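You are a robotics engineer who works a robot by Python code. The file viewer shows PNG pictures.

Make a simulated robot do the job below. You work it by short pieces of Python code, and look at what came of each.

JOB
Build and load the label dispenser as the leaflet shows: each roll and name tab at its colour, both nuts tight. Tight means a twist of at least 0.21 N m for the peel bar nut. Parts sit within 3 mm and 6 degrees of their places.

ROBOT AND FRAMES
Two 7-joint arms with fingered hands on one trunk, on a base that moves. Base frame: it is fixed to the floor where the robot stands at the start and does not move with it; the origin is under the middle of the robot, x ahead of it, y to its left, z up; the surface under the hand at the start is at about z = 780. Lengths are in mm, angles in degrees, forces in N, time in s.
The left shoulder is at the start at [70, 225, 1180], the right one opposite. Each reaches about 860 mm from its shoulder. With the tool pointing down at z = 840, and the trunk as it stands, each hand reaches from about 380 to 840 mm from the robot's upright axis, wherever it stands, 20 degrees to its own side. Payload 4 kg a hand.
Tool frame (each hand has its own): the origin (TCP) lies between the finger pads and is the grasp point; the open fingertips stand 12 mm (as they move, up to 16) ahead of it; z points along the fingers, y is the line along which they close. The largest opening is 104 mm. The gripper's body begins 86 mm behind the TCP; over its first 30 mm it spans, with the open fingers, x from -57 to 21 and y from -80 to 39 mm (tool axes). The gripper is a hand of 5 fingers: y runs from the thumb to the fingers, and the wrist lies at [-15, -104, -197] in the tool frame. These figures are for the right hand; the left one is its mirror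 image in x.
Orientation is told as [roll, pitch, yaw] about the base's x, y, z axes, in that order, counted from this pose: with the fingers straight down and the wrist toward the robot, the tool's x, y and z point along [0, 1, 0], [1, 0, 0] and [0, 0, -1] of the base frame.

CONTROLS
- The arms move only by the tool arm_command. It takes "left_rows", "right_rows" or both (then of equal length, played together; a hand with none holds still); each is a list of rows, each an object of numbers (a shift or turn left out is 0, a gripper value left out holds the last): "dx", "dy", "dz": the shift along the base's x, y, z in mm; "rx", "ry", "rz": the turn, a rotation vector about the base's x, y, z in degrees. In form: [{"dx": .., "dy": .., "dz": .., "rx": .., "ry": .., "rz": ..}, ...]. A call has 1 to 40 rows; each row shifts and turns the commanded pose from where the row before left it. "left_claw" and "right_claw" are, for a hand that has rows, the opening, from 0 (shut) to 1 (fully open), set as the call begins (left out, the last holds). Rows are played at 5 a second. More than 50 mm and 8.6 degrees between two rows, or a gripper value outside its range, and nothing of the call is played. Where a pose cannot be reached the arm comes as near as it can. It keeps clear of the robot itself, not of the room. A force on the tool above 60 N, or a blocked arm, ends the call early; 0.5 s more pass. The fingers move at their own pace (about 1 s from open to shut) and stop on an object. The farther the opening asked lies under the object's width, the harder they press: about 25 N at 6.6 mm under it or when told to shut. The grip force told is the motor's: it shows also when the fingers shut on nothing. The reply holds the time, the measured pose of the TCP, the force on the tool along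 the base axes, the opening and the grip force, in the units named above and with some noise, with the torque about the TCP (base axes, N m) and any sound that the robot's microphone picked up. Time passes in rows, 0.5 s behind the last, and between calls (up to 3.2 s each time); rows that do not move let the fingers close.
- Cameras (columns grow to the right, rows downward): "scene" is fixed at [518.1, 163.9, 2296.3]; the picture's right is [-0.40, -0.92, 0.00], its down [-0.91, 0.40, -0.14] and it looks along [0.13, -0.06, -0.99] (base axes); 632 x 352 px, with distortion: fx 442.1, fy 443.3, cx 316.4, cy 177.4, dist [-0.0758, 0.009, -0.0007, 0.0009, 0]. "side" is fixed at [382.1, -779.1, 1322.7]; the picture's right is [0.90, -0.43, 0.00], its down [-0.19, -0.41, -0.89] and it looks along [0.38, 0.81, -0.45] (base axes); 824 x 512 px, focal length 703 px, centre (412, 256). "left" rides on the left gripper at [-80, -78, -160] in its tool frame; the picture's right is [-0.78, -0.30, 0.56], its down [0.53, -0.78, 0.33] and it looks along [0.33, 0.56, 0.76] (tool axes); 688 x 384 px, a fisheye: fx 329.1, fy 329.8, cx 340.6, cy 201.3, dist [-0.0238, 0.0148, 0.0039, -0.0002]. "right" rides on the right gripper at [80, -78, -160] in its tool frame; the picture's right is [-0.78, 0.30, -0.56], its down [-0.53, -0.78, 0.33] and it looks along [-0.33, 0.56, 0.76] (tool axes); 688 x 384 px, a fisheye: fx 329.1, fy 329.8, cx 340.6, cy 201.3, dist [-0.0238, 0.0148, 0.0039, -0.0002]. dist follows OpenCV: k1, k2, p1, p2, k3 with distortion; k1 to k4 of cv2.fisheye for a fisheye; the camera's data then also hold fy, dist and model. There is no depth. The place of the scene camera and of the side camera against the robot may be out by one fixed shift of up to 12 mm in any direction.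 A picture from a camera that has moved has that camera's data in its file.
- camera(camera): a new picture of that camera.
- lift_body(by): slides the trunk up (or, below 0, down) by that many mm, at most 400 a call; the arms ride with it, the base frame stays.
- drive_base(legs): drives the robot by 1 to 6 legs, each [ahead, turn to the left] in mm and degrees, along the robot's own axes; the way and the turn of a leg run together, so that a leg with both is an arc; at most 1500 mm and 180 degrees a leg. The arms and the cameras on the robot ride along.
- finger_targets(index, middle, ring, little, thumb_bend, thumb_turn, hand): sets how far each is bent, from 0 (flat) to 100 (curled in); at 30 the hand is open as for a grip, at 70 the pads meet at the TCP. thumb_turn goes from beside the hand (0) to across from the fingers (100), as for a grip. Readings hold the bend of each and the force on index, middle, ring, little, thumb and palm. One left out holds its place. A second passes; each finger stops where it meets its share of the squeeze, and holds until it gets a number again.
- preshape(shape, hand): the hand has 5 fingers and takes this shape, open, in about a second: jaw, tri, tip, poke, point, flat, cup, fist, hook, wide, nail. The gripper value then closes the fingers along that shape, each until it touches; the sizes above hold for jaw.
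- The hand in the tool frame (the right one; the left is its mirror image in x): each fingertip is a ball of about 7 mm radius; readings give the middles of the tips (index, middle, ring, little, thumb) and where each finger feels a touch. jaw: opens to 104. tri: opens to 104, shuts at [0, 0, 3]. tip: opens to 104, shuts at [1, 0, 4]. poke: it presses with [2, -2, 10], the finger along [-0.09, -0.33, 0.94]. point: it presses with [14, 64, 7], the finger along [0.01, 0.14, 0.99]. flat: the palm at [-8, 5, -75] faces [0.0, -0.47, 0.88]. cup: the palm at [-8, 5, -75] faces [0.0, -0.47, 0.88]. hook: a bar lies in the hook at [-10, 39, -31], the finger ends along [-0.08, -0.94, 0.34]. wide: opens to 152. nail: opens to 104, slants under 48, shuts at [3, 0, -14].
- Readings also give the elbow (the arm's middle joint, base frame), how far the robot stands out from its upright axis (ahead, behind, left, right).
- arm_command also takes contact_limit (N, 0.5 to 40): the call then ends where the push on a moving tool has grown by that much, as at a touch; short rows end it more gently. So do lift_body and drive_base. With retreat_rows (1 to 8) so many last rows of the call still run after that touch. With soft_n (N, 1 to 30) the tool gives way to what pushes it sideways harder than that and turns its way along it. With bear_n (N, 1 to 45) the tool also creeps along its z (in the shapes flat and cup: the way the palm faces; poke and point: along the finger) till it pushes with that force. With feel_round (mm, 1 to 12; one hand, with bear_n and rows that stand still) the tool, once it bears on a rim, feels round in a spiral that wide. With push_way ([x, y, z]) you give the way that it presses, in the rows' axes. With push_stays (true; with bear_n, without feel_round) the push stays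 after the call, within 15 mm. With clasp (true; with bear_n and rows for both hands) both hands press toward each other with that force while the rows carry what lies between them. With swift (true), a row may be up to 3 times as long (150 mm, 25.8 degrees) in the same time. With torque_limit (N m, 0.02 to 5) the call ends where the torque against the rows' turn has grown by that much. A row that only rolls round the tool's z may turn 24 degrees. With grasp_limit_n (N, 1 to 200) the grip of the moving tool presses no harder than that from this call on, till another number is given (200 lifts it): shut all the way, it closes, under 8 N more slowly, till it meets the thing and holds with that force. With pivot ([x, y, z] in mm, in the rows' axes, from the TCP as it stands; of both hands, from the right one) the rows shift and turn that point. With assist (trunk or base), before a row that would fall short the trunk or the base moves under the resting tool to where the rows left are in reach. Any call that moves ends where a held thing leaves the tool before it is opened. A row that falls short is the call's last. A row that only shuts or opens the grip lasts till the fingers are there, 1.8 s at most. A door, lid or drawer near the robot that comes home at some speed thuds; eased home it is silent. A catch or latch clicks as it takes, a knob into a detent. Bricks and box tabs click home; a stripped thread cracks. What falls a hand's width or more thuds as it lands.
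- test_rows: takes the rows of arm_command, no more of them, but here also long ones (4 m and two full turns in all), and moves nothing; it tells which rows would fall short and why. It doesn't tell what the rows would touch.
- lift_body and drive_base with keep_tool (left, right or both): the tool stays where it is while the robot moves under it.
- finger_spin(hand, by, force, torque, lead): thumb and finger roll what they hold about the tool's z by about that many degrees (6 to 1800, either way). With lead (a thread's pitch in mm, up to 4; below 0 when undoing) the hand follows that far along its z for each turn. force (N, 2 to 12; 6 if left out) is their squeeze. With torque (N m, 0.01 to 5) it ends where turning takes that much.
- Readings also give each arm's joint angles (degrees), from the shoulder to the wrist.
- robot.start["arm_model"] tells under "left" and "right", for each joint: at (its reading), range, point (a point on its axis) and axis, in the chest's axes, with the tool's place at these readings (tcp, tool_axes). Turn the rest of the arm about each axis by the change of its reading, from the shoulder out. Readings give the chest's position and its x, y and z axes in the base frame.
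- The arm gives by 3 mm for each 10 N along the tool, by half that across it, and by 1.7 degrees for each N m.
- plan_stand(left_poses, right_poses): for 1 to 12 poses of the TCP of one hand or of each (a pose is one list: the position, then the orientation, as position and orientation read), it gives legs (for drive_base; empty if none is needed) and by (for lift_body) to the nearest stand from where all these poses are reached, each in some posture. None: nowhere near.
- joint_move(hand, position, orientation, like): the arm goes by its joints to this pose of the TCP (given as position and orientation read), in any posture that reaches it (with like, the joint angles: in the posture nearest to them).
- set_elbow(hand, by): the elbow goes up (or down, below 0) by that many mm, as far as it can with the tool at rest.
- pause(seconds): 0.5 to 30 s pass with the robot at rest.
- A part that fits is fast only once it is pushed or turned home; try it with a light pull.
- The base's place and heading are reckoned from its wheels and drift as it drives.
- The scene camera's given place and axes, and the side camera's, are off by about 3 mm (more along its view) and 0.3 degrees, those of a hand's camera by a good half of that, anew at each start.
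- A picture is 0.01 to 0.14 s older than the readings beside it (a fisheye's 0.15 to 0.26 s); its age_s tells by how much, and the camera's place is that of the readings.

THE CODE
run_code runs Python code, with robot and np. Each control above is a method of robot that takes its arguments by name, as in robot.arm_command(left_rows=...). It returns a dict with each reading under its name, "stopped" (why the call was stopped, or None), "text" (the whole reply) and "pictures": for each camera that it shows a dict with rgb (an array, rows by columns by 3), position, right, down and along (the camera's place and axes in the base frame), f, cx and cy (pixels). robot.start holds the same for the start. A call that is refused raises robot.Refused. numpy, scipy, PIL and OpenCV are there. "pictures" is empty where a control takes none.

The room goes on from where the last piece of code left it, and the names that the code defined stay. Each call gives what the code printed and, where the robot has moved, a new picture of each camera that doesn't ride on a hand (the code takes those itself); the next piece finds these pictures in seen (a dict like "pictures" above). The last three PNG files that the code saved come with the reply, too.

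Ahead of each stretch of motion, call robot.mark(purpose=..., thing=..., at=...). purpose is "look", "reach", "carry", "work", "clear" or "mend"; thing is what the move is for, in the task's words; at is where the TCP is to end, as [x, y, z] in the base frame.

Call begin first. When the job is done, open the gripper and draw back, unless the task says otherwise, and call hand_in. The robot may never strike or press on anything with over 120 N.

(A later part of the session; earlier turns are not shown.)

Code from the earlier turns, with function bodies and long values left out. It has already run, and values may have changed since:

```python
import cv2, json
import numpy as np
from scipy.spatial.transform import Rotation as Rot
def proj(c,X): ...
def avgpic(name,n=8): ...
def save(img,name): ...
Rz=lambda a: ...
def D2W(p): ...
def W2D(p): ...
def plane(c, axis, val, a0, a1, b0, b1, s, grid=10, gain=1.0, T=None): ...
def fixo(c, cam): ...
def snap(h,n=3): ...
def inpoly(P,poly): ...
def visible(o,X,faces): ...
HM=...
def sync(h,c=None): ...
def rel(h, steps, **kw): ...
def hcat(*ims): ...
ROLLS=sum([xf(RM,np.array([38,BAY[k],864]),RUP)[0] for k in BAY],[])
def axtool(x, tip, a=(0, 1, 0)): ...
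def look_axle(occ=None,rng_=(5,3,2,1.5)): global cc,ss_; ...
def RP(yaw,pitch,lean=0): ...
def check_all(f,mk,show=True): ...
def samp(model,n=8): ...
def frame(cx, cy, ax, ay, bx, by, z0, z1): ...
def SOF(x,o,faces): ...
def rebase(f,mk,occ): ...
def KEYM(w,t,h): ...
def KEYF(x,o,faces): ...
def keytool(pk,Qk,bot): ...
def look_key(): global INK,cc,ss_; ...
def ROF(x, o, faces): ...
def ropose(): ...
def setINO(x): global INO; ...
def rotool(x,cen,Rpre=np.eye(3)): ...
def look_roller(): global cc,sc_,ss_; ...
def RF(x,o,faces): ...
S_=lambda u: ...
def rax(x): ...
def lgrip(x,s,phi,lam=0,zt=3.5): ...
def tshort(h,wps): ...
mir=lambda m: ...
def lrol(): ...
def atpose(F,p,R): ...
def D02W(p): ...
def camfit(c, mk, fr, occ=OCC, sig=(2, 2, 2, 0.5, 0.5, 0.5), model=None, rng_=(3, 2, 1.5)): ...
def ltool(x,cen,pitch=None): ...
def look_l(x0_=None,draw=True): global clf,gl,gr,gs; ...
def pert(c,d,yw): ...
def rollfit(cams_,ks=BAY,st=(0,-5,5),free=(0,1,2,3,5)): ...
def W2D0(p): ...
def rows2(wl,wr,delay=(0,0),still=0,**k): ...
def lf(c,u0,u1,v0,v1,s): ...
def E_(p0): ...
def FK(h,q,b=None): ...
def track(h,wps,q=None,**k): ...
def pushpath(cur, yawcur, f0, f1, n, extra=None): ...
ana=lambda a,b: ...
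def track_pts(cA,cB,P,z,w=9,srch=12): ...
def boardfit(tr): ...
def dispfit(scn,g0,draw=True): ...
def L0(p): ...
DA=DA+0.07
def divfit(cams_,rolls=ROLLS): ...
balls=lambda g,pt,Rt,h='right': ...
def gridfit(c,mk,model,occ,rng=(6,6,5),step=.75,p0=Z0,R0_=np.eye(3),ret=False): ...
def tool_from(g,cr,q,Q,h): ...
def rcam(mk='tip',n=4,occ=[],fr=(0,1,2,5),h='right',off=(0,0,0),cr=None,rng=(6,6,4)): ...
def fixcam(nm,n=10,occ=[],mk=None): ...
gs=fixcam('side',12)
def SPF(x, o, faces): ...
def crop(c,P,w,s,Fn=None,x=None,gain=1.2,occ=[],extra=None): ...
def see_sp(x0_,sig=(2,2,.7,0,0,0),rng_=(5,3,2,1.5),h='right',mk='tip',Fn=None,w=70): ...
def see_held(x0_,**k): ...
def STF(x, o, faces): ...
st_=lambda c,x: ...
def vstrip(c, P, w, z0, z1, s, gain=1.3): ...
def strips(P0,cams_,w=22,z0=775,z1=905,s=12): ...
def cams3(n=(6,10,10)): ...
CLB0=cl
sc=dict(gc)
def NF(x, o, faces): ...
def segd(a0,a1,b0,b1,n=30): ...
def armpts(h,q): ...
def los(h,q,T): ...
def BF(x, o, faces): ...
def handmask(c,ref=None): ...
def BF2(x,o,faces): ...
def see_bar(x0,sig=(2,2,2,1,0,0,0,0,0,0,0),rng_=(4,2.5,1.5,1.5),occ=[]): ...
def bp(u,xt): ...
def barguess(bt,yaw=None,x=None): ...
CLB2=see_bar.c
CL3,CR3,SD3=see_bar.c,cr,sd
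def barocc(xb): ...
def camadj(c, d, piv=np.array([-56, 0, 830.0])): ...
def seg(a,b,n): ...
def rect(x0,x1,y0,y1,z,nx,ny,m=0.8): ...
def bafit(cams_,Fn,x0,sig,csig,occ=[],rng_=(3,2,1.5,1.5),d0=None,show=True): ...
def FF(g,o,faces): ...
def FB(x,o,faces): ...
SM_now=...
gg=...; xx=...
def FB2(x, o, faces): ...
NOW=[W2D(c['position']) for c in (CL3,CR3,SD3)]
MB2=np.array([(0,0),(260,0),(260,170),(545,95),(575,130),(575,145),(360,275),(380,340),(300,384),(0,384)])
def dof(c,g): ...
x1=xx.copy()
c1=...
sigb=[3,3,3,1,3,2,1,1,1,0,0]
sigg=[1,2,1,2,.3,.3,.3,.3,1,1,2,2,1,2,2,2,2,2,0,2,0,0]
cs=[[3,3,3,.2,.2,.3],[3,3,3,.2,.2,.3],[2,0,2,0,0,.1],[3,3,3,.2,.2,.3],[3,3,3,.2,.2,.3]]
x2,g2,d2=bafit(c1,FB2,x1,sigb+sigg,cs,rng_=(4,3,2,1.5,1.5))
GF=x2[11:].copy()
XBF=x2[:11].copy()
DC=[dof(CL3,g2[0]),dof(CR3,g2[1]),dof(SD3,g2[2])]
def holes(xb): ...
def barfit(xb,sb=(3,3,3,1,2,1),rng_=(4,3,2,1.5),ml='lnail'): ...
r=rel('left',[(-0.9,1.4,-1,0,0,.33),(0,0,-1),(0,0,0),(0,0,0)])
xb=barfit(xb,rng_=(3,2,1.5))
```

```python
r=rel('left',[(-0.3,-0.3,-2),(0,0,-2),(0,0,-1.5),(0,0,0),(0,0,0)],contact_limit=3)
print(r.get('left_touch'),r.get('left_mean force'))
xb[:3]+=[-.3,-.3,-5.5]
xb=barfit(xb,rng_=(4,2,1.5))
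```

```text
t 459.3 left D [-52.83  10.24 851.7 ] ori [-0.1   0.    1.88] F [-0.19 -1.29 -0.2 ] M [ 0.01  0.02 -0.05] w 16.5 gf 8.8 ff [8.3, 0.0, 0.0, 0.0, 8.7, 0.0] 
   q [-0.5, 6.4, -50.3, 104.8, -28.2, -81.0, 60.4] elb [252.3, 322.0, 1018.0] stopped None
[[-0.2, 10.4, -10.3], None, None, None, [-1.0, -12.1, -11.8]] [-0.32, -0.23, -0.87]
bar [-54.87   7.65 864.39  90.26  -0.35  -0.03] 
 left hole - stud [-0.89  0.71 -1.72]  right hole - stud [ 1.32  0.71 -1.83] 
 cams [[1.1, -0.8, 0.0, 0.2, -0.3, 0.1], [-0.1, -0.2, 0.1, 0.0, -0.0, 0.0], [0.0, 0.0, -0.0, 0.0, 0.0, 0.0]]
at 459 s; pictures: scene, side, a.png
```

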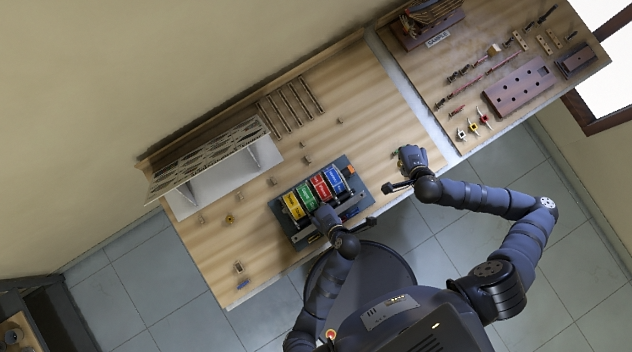

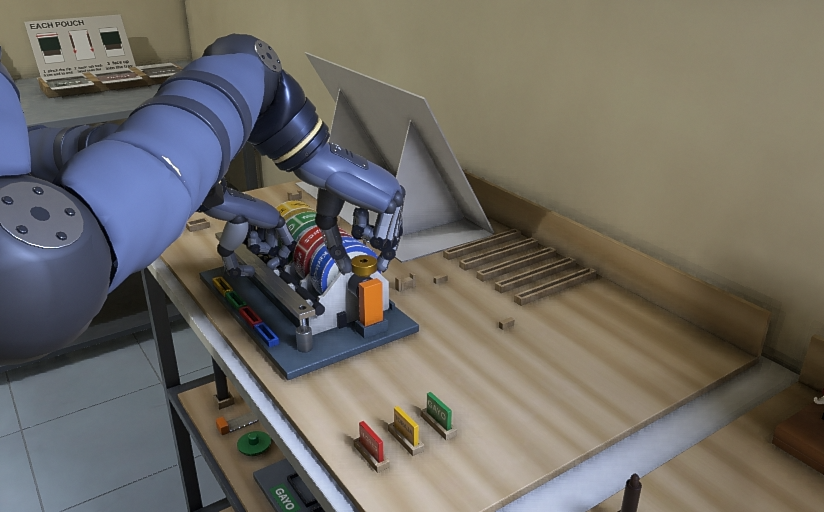

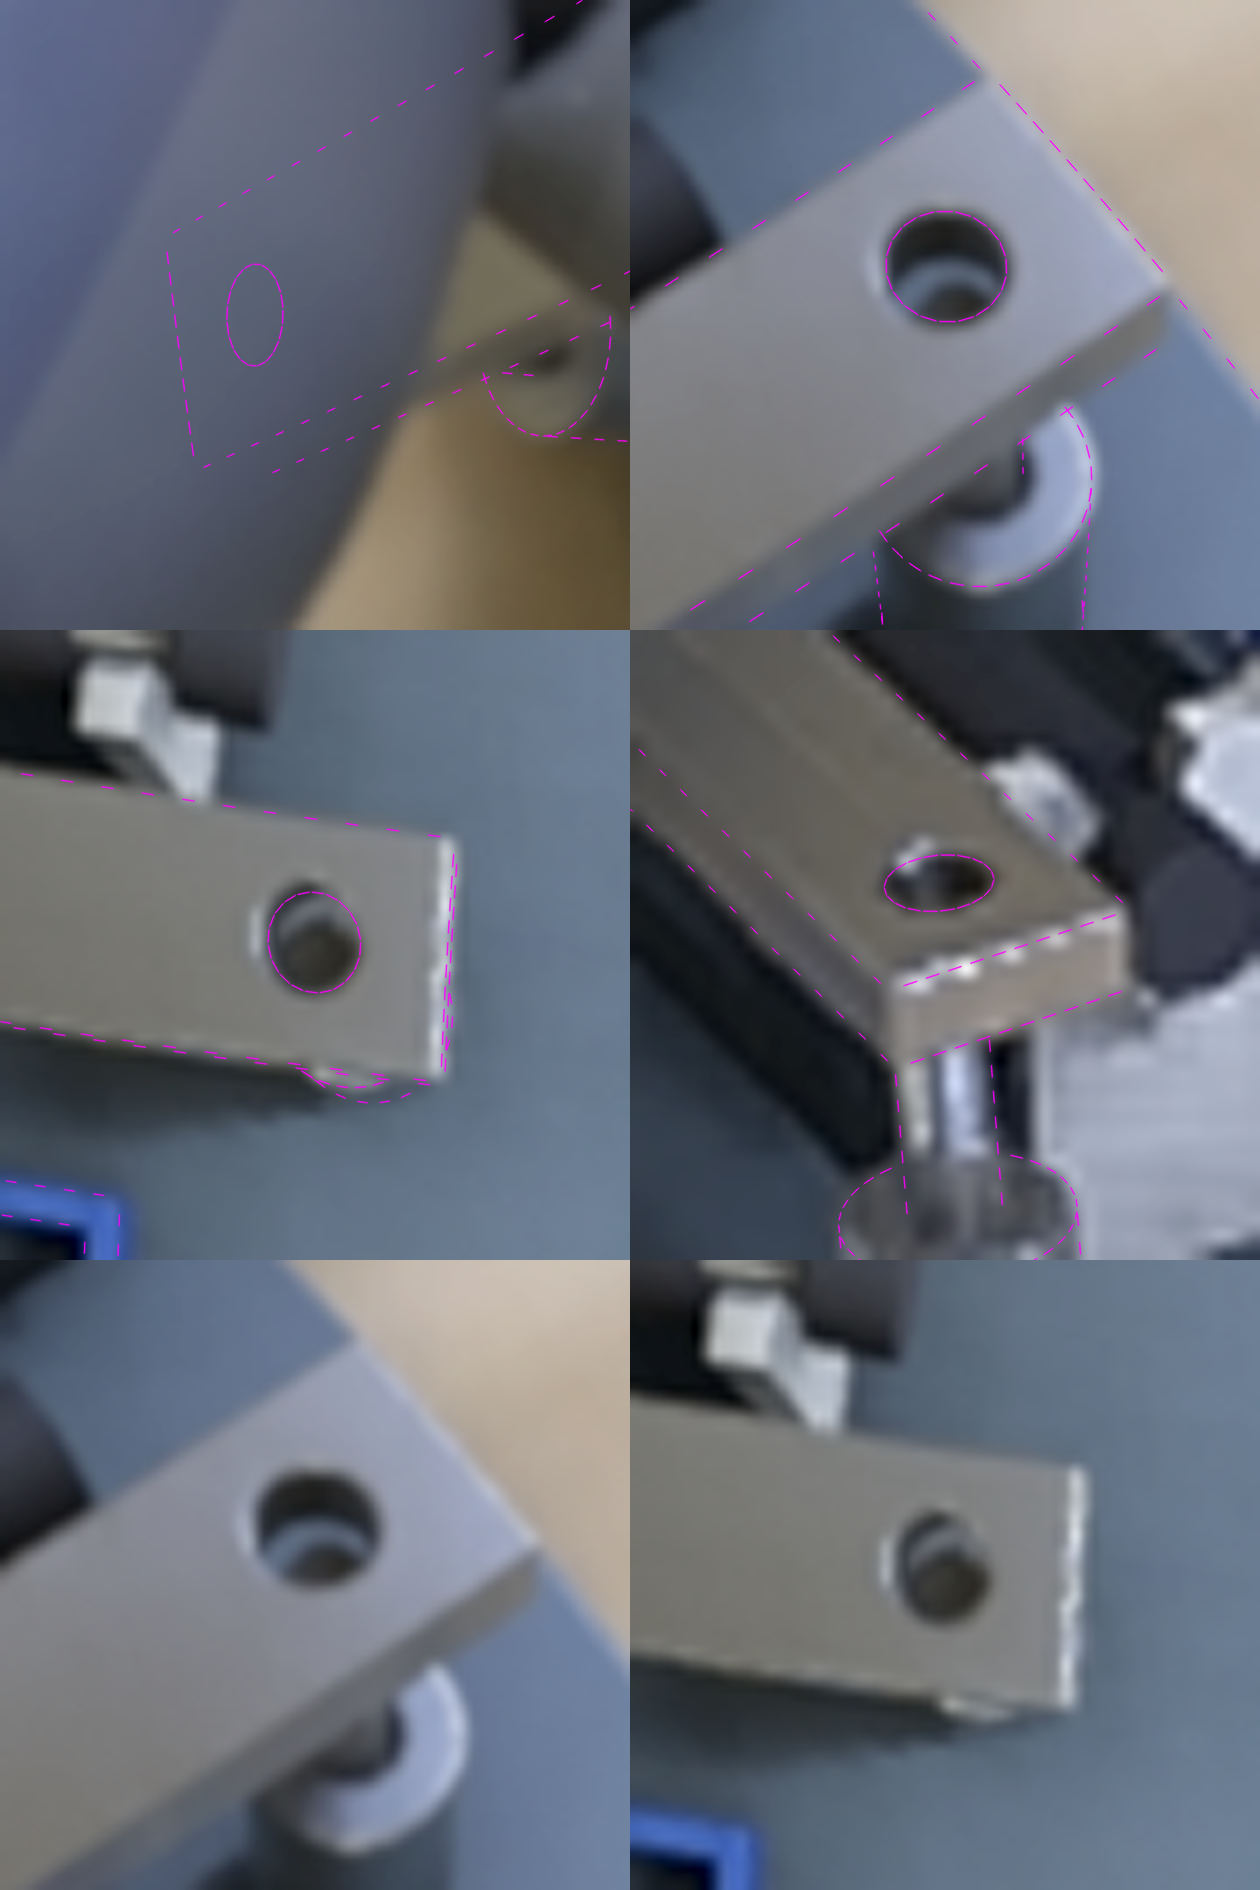

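```python
r=rel('left',[(-0.3,-0.7,0,0,0,-.5),(0,0,-1),(0,0,-1.5),(0,0,-1),(0,0,0),(0,0,0)],contact_limit=3)
print(r.get('left_touch'),r.get('left_mean force'))
xb[:4]+=[-.3,-.7,-3,-.5]
xb=barfit(xb,rng_=(4,2,1.5))
```

```text
t 461.0 left D [-51.65   9.97 851.1 ] ori [-0.1   0.    1.38] F [-1.03 -0.15  1.  ] M [-0.01 -0.03 -0.04] w 16.5 gf 8.7 ff [10.8, 0.0, 0.0, 0.0, 8.6, 0.0] 
   q [-0.4, 6.5, -50.3, 104.6, -28.0, -80.4, 60.2] elb [256.2, 324.3, 1016.1] stopped stopped in row 6 (left hand): the force on the tool changed by as much as was asked; the commanded pose now lies on the row's line, as far along as the tool got
[[-0.7, 12.0, -9.5], None, None, None, [-1.9, -12.6, -11.6]] [0.54, -0.13, 1.22]
bar [-54.97   6.97 862.99  90.25  -0.88  -0.56] 
 left hole - stud [-0.89  0.09 -1.89]  right hole - stud [ 1.26  0.1  -4.44] 
 cams [[1.2, -0.1, 1.4, 0.3, -0.3, 0.1], [-0.0, -0.1, -0.2, -0.0, -0.0, 0.0], [0.0, 0.0, -0.0, 0.0, 0.0, 0.0]]
at 461 s; pictures: scene, side, a.png
```

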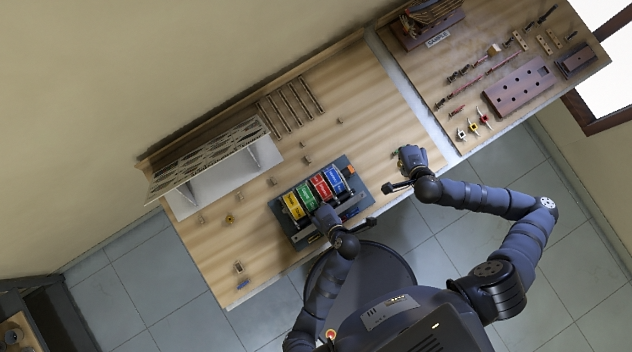

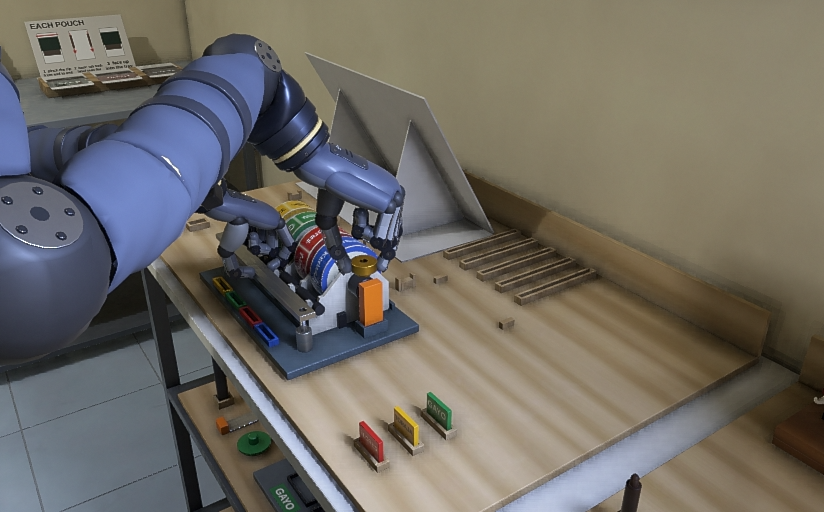

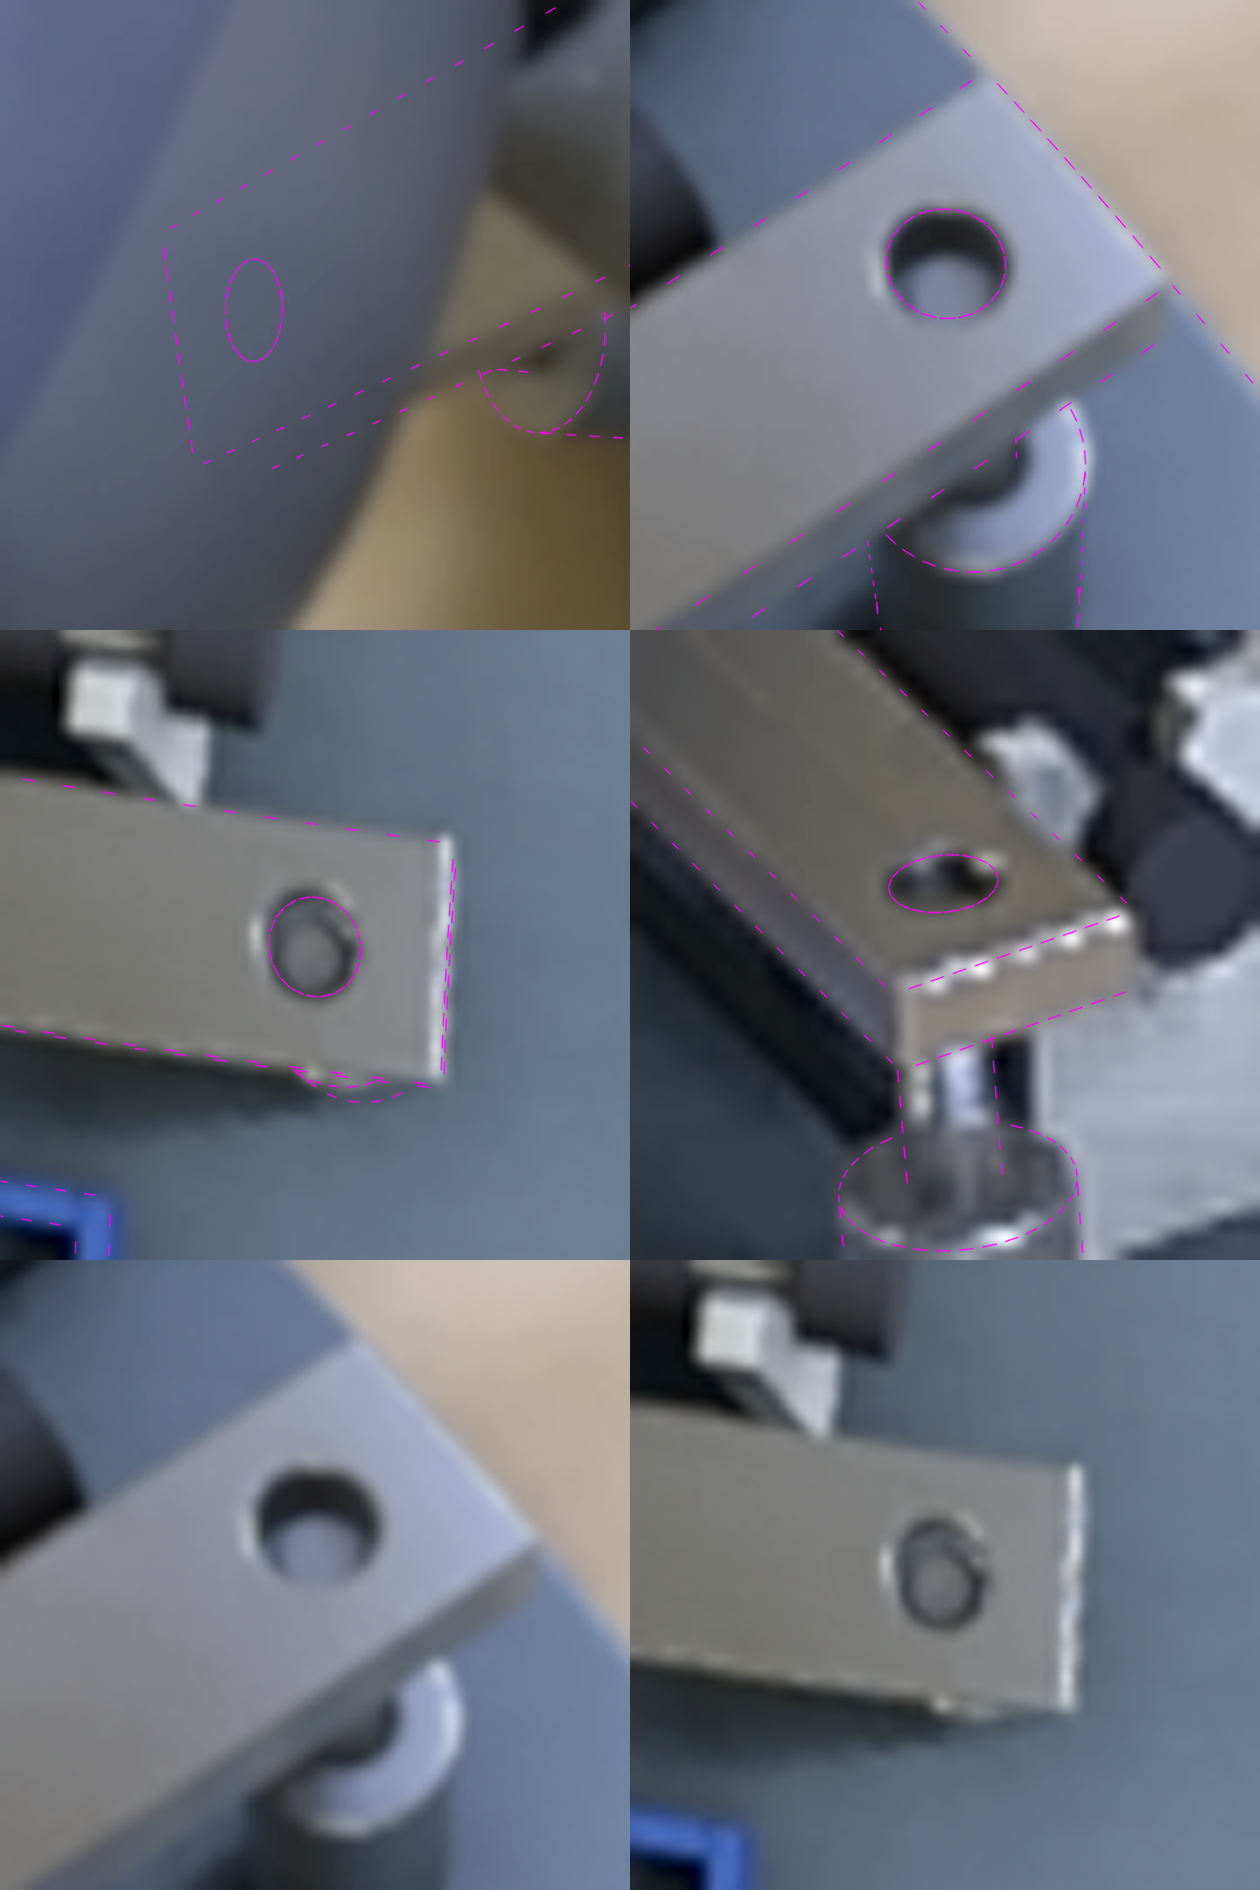

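```python
r=rel('left',[(0.25,0,0,-.3,0,-.2),(0.25,0,-.2,-.3,0,-.2),(0.2,0,-.2,-.3,0,0),(0,0,0),(0,0,0),(0,0,0)])
print(r.get('left_touch'),r.get('left_mean force'))
xb[[0,2,3,5]]+=[.5,-.5,-.3,.4]
xb=barfit(xb,rng_=(3,2,1.5))
```

```text
t 462.3 left D [-51.34  10.02 851.1 ] ori [-0.7  -0.2   0.88] F [-1.36 -0.31 -0.3 ] M [ 0.02 -0.03 -0.03] w 16.5 gf 9.0 ff [9.1, 0.1, 0.0, 0.0, 8.6, 0.0] 
   q [-0.6, 7.1, -50.2, 105.0, -27.4, -79.5, 60.1] elb [252.1, 326.6, 1020.4] stopped None
[[0.6, 11.0, -10.1], None, None, None, [-1.2, -11.7, -12.0]] [-0.48, -0.3, -0.5]
bar [-54.87   6.83 862.94  90.2   -1.29  -0.65] 
 left hole - stud [-0.63 -0.04 -1.74]  right hole - stud [ 1.31 -0.02 -4.69] 
 cams [[-1.2, -0.1, 0.1, 0.1, -0.0, -0.1], [-0.1, -0.2, 0.0, 0.0, -0.1, 0.0], [-0.0, 0.0, -0.0, 0.0, 0.0, 0.0]]
at 462 s; pictures: scene, side, a.png
```

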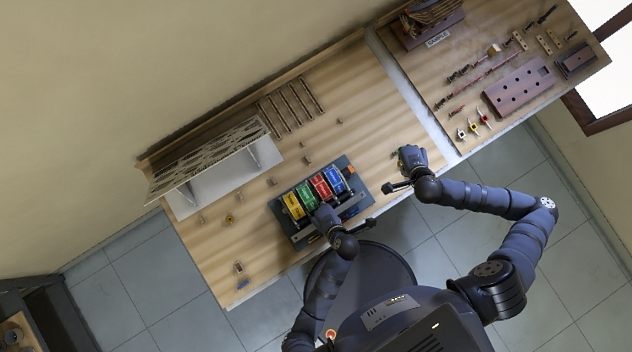

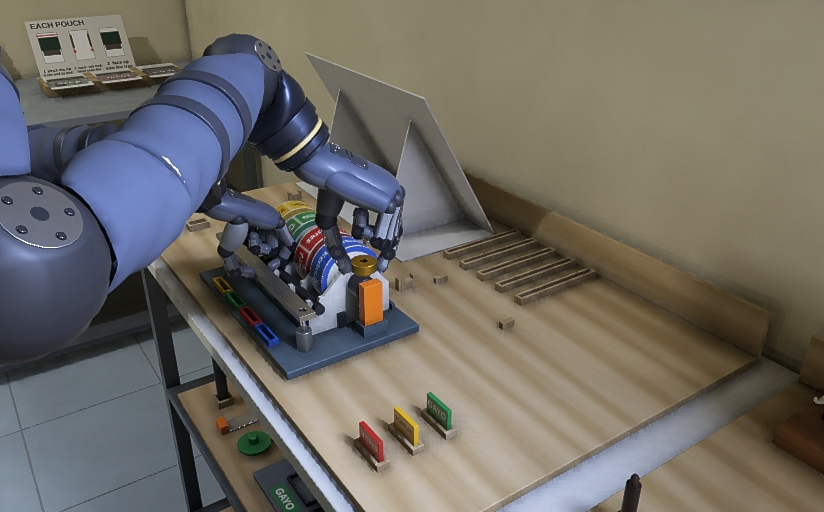

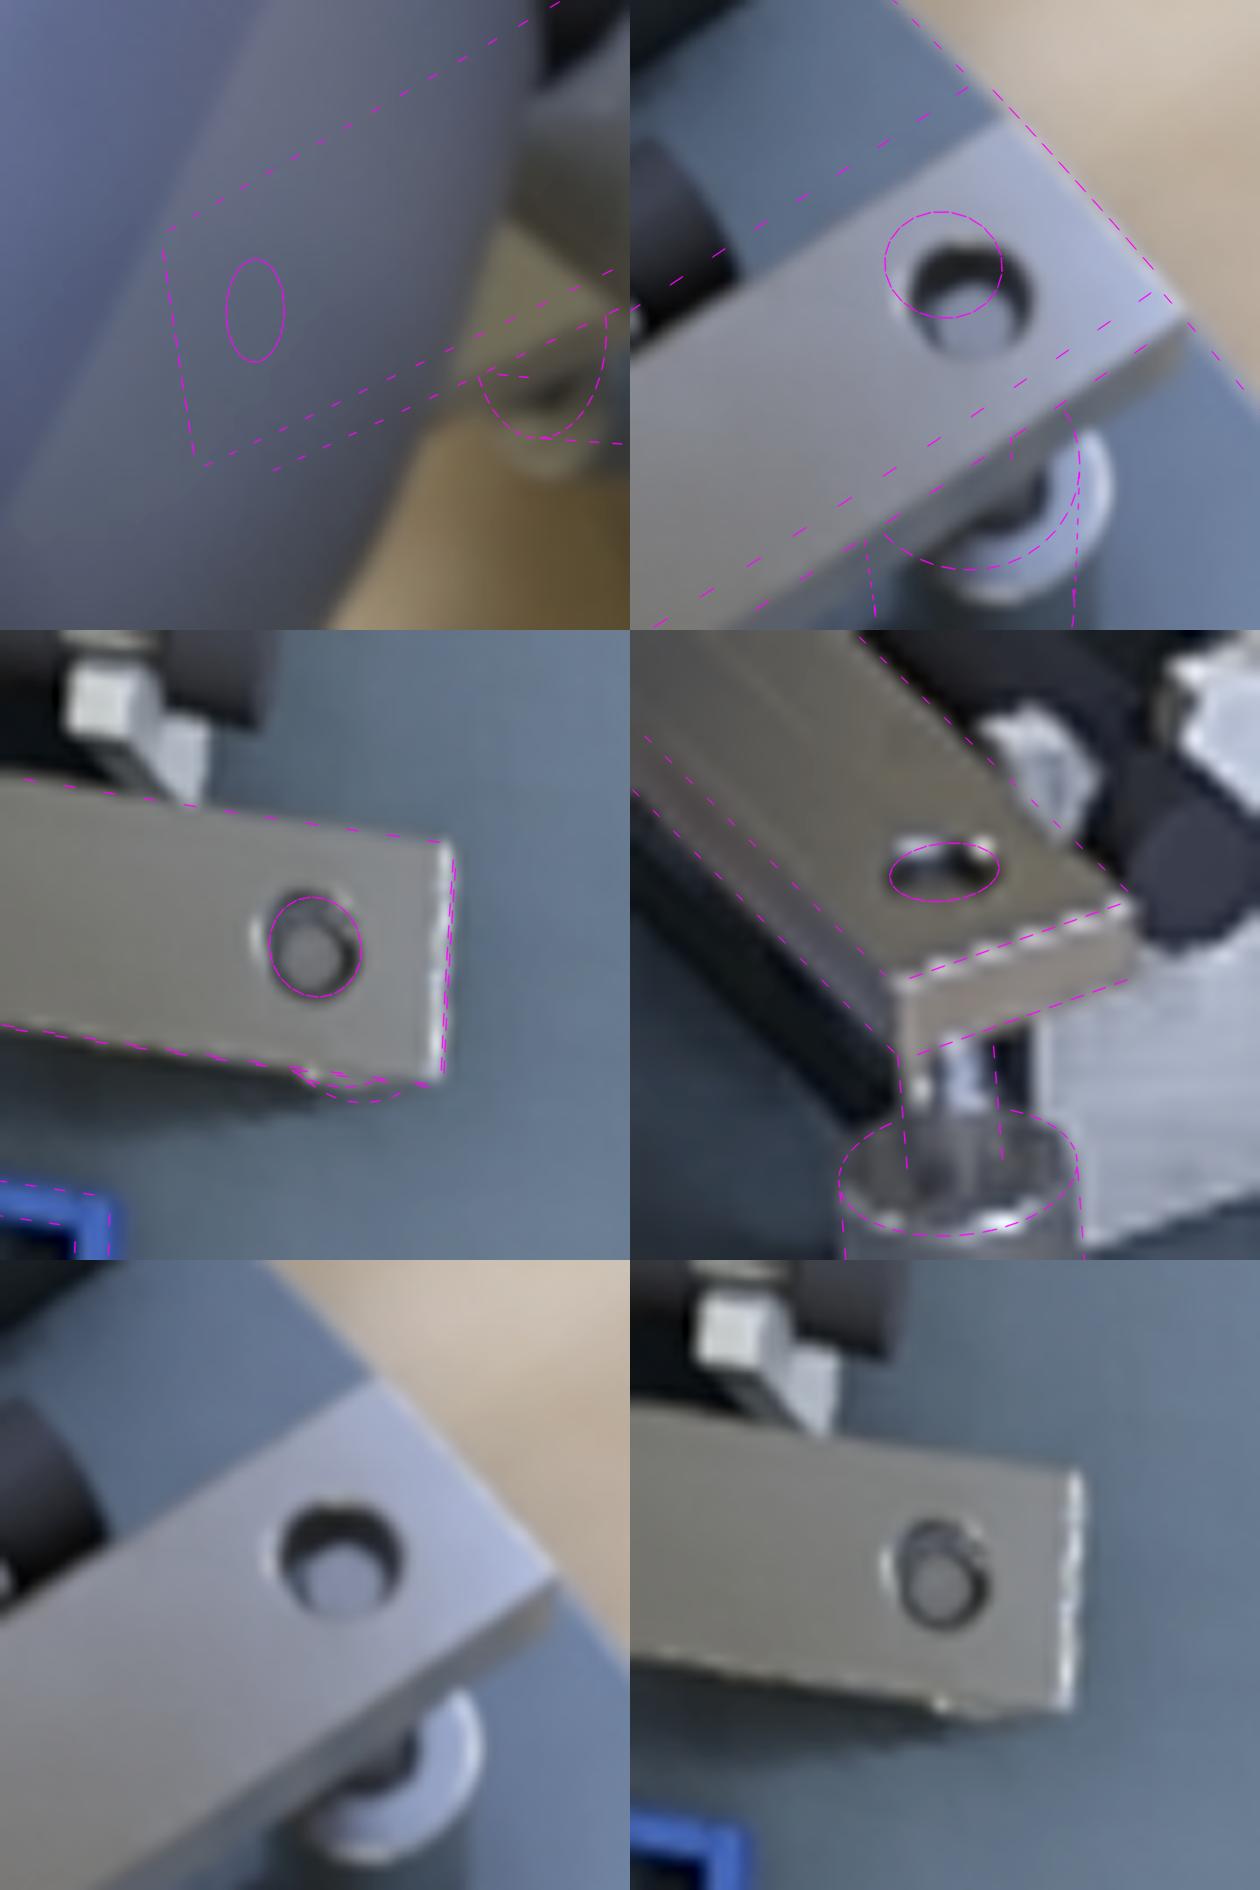

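```python
def gscore(c,X,Dv,F,mk):
    # edge strength along the model for small image shifts
    im=np.sqrt(c['rgb'].astype(np.float32)/255);gx=cv2.Sobel(im,cv2.CV_32F,1,0,ksize=3);gy=cv2.Sobel(im,cv2.CV_32F,0,1,ksize=3)
    u=proj(c,D2W(X));H,W_=im.shape[:2];ok=(u[:,0]>12)&(u[:,0]<W_-12)&(u[:,1]>12)&(u[:,1]<H-12)
    if c.get('model')=='fisheye': ok&=np.hypot(u[:,0]-c['cx'],u[:,1]-c['cy'])<335
    if mk is not None: ok&=~inpoly(u,mk)
    i=np.where(ok)[0];i=i[visible(W2D(c['position']),X[i],F)];t=proj(c,D2W(X[i]+Dv[i]))-u[i];t/=np.linalg.norm(t,axis=1)[:,None];n=np.c_[-t[:,1],t[:,0]]
    def sc(d):
        q=proj(c,D2W(X[i]-d)).astype(np.float32)[None];a=cv2.remap(gx,q[...,0],q[...,1],cv2.INTER_LINEAR)[0];b=cv2.remap(gy,q[...,0],q[...,1],cv2.INTER_LINEAR)[0]
        return np.minimum(np.linalg.norm(a*n[:,:1]+b*n[:,1:],axis=1),.5).mean()
    return sc
def coarse(c,Fn,x,mk,rng=(5,5,3),st=1.,occ=[]):
    X,Dv,F=Fn(x,W2D(c['position']),True);sc_=gscore(c,X,Dv,F+occ,mk)
    g=[np.array([a,b,e]) for a in np.arange(-rng[0],rng[0]+.01,st) for b in np.arange(-rng[1],rng[1]+.01,st) for e in np.arange(-rng[2],rng[2]+.01,1.5)]
    d=g[int(np.argmax([sc_(k) for k in g]))];return camadj(c,np.r_[d,0,0,0]),d
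SCM=np.array([(312,204),(332,202),(345,228),(380,212),(380,240),(340,300),(305,280),(322,240)])
sc0=dict(sc);_,(gsc,),dsc=bafit([(sc0,np.array([(335,175),(400,175),(400,240),(335,240)]),1)],FF,GF,[0]*len(GF),[[4,4,0,0,0,.5]],rng_=(2,1.5,1.5),occ=ROLLS)
def barfit(xb,sb=(3,3,3,1,2,1),rng_=(2.5,2,1.5,1.5),ml='lnail'):
    cl=fixo(sync('left',snap('left',8)),'left');cr=fixo(sync('right',snap('right',8)),'right');sd=dict(gs);sd['rgb']=avgpic('side',10)['rgb'];s2=dict(gsc);s2['rgb']=avgpic('scene',12)['rgb']
    x0=np.r_[xb,GF];cl,dl=coarse(camadj(cl,DC[0]),FB,x0,HM[ml])
    cs_=[(cl,HM[ml],1),(camadj(cr,DC[1]),HM['tip'],1),(camadj(sd,DC[2]),SM_now,1),(s2,SCM,1)]
    x,g,d=bafit(cs_,FB,x0,list(sb)+[0]*(5+len(GF)),[[3,3,3,.2,.2,.2],[3,3,3,.1,.1,.15],[.3,0,.3,0,0,0],[.2,.2,0,0,0,0]],rng_=rng_,show=False)
    hl,hr=holes(x);print('bar',x[:6].round(2),'\n left hole - stud',(hl-np.r_[GF[0:2],GF[9]]).round(2),' right hole - stud',(hr-np.r_[GF[2:4],GF[9]]).round(2),'\n cams',dl,d.round(1).tolist())
    sl=np.r_[GF[0:2],840]
    a=hcat(crop(g[0],sl,35,9,FB,x),crop(g[0],hr,45,7,FB,x));b=hcat(crop(g[1],hr,35,9,FB,x),crop(g[2],hl,21,15,FB,x))
    a2=hcat(crop(g[0],sl,35,9),crop(g[3],hl,9,35,FB,x))
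    save(np.vstack([a[:630,:1260],b[:630,:1260],a2[:630,:1260]]),'a.png');barfit.g=g;return x[:11]
xb=barfit(xb)
save(hcat(plane(gsc,'z',845,-75,-35,116,156,16,grid=5),plane(barfit.g[3],'z',862,-75,-35,116,156,16,grid=5)),'b.png')
```

```text
ba [ -54.54  136.13  -55.56 -122.23    0.17   -0.37    0.2    -0.13  832.23  858.66  -86.32    7.11   52.56  813.09   14.07   48.63    6.87   40.97  -97.7
 -158.8   157.    803.4 ] n [242] mad 0.37 
 cams [[-1.62, -1.99, 0.0, 0.0, 0.0, -0.37]]
bar [-54.95   6.75 863.63  90.35  -0.71  -1.22] 
 left hole - stud [-1.12 -0.07  0.22]  right hole - stud [ 1.49 -0.01 -5.27] 
 cams [2. 0. 0.] [[0.5, 0.1, -0.1, 0.2, -0.3, -0.1], [-0.1, -0.2, 0.3, 0.0, -0.0, 0.1], [0.1, 0.0, -0.1, 0.0, 0.0, 0.0], [-0.6, -0.1, 0.0, 0.0, 0.0, 0.0]]
at 462 s; pictures: a.png, b.png
```

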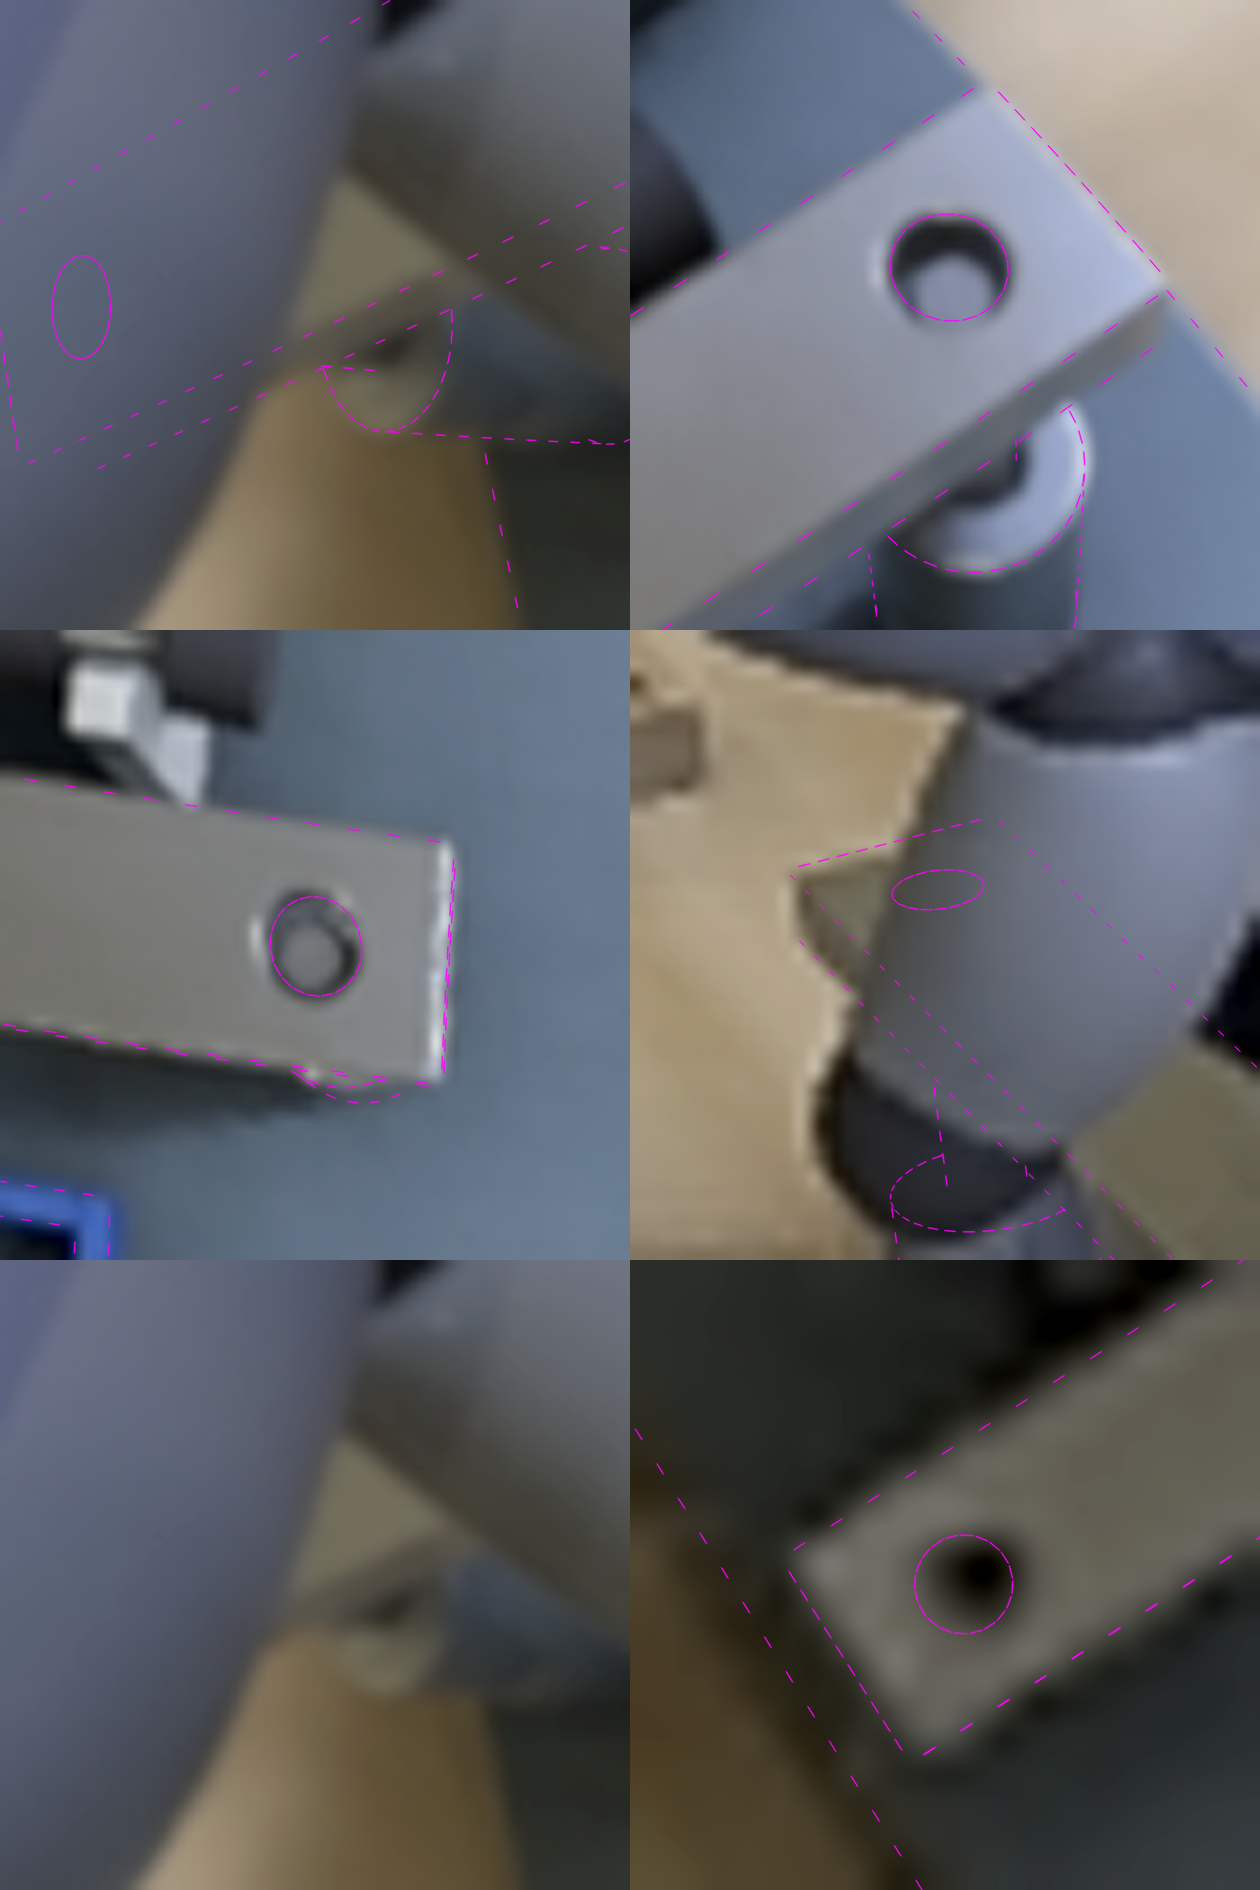

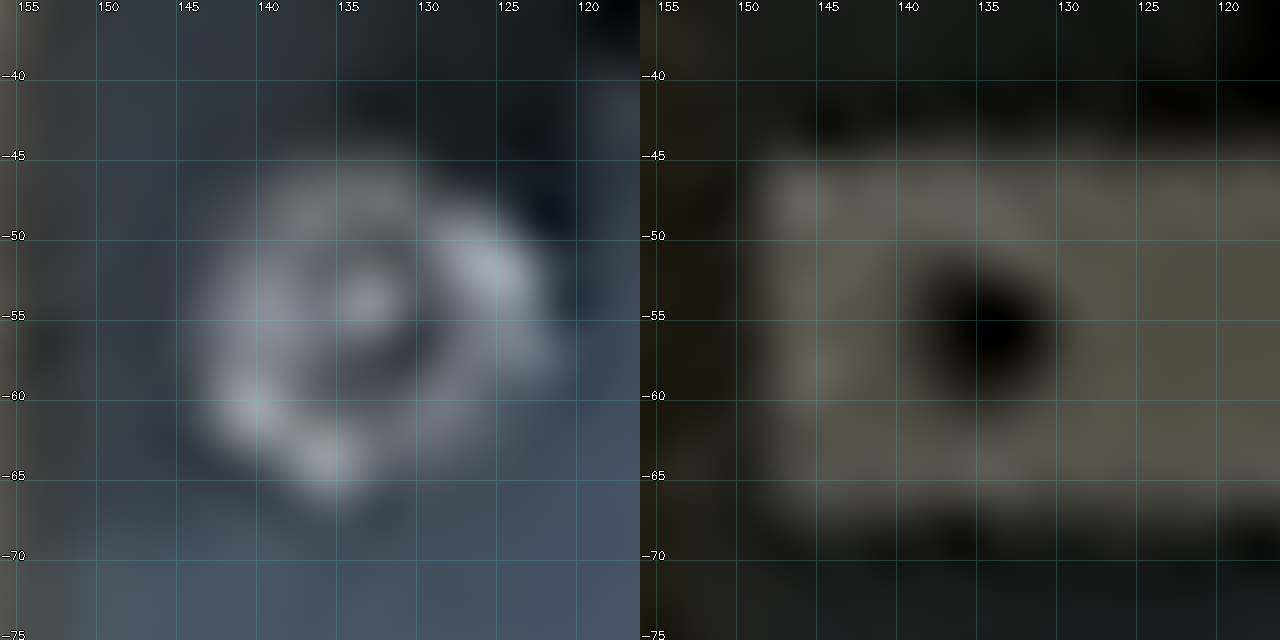

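```python
r=rel('left',[(0.4,-.15,0,0,0,-.2),(0.35,-.15,-.3,-.3,0,-.2),(0,0,-.5,-.3,0,0),(0,0,-.5,-.3,0,0),(0,0,0),(0,0,0),(0,0,0)])
print(r.get('left_touch'),r.get('left_mean force'))
xb[[0,2,3,5]]+=[.4,-.8,-.2,.4]
xb=barfit(xb)
```

```text
t 463.8 left D [-51.57   8.44 850.5 ] ori [-1.7   0.1   0.88] F [-0.8 -1.3  1.3] M [ 0.01 -0.07 -0.04] w 16.5 gf 9.6 ff [12.2, 0.0, 0.0, 0.0, 9.7, 0.0] 
   q [-0.7, 7.5, -49.8, 105.2, -26.7, -78.3, 60.4] elb [253.5, 330.3, 1020.0] stopped None
[[-1.5, 12.1, -8.6], None, None, None, [-2.3, -11.7, -12.3]] [-1.25, -0.48, 1.82]
bar [-54.12   6.26 863.21  89.95  -1.37  -1.35] 
 left hole - stud [ 0.7  -0.55  0.1 ]  right hole - stud [ 1.51 -0.48 -5.98] 
 cams [2. 0. 0.] [[0.5, 0.1, -1.1, 0.2, -0.3, 0.0], [-0.2, -0.2, 0.2, 0.0, -0.0, 0.1], [0.1, 0.0, -0.1, 0.0, 0.0, 0.0], [-0.6, -0.0, 0.0, 0.0, 0.0, 0.0]]
at 464 s; pictures: scene, side, a.png
```

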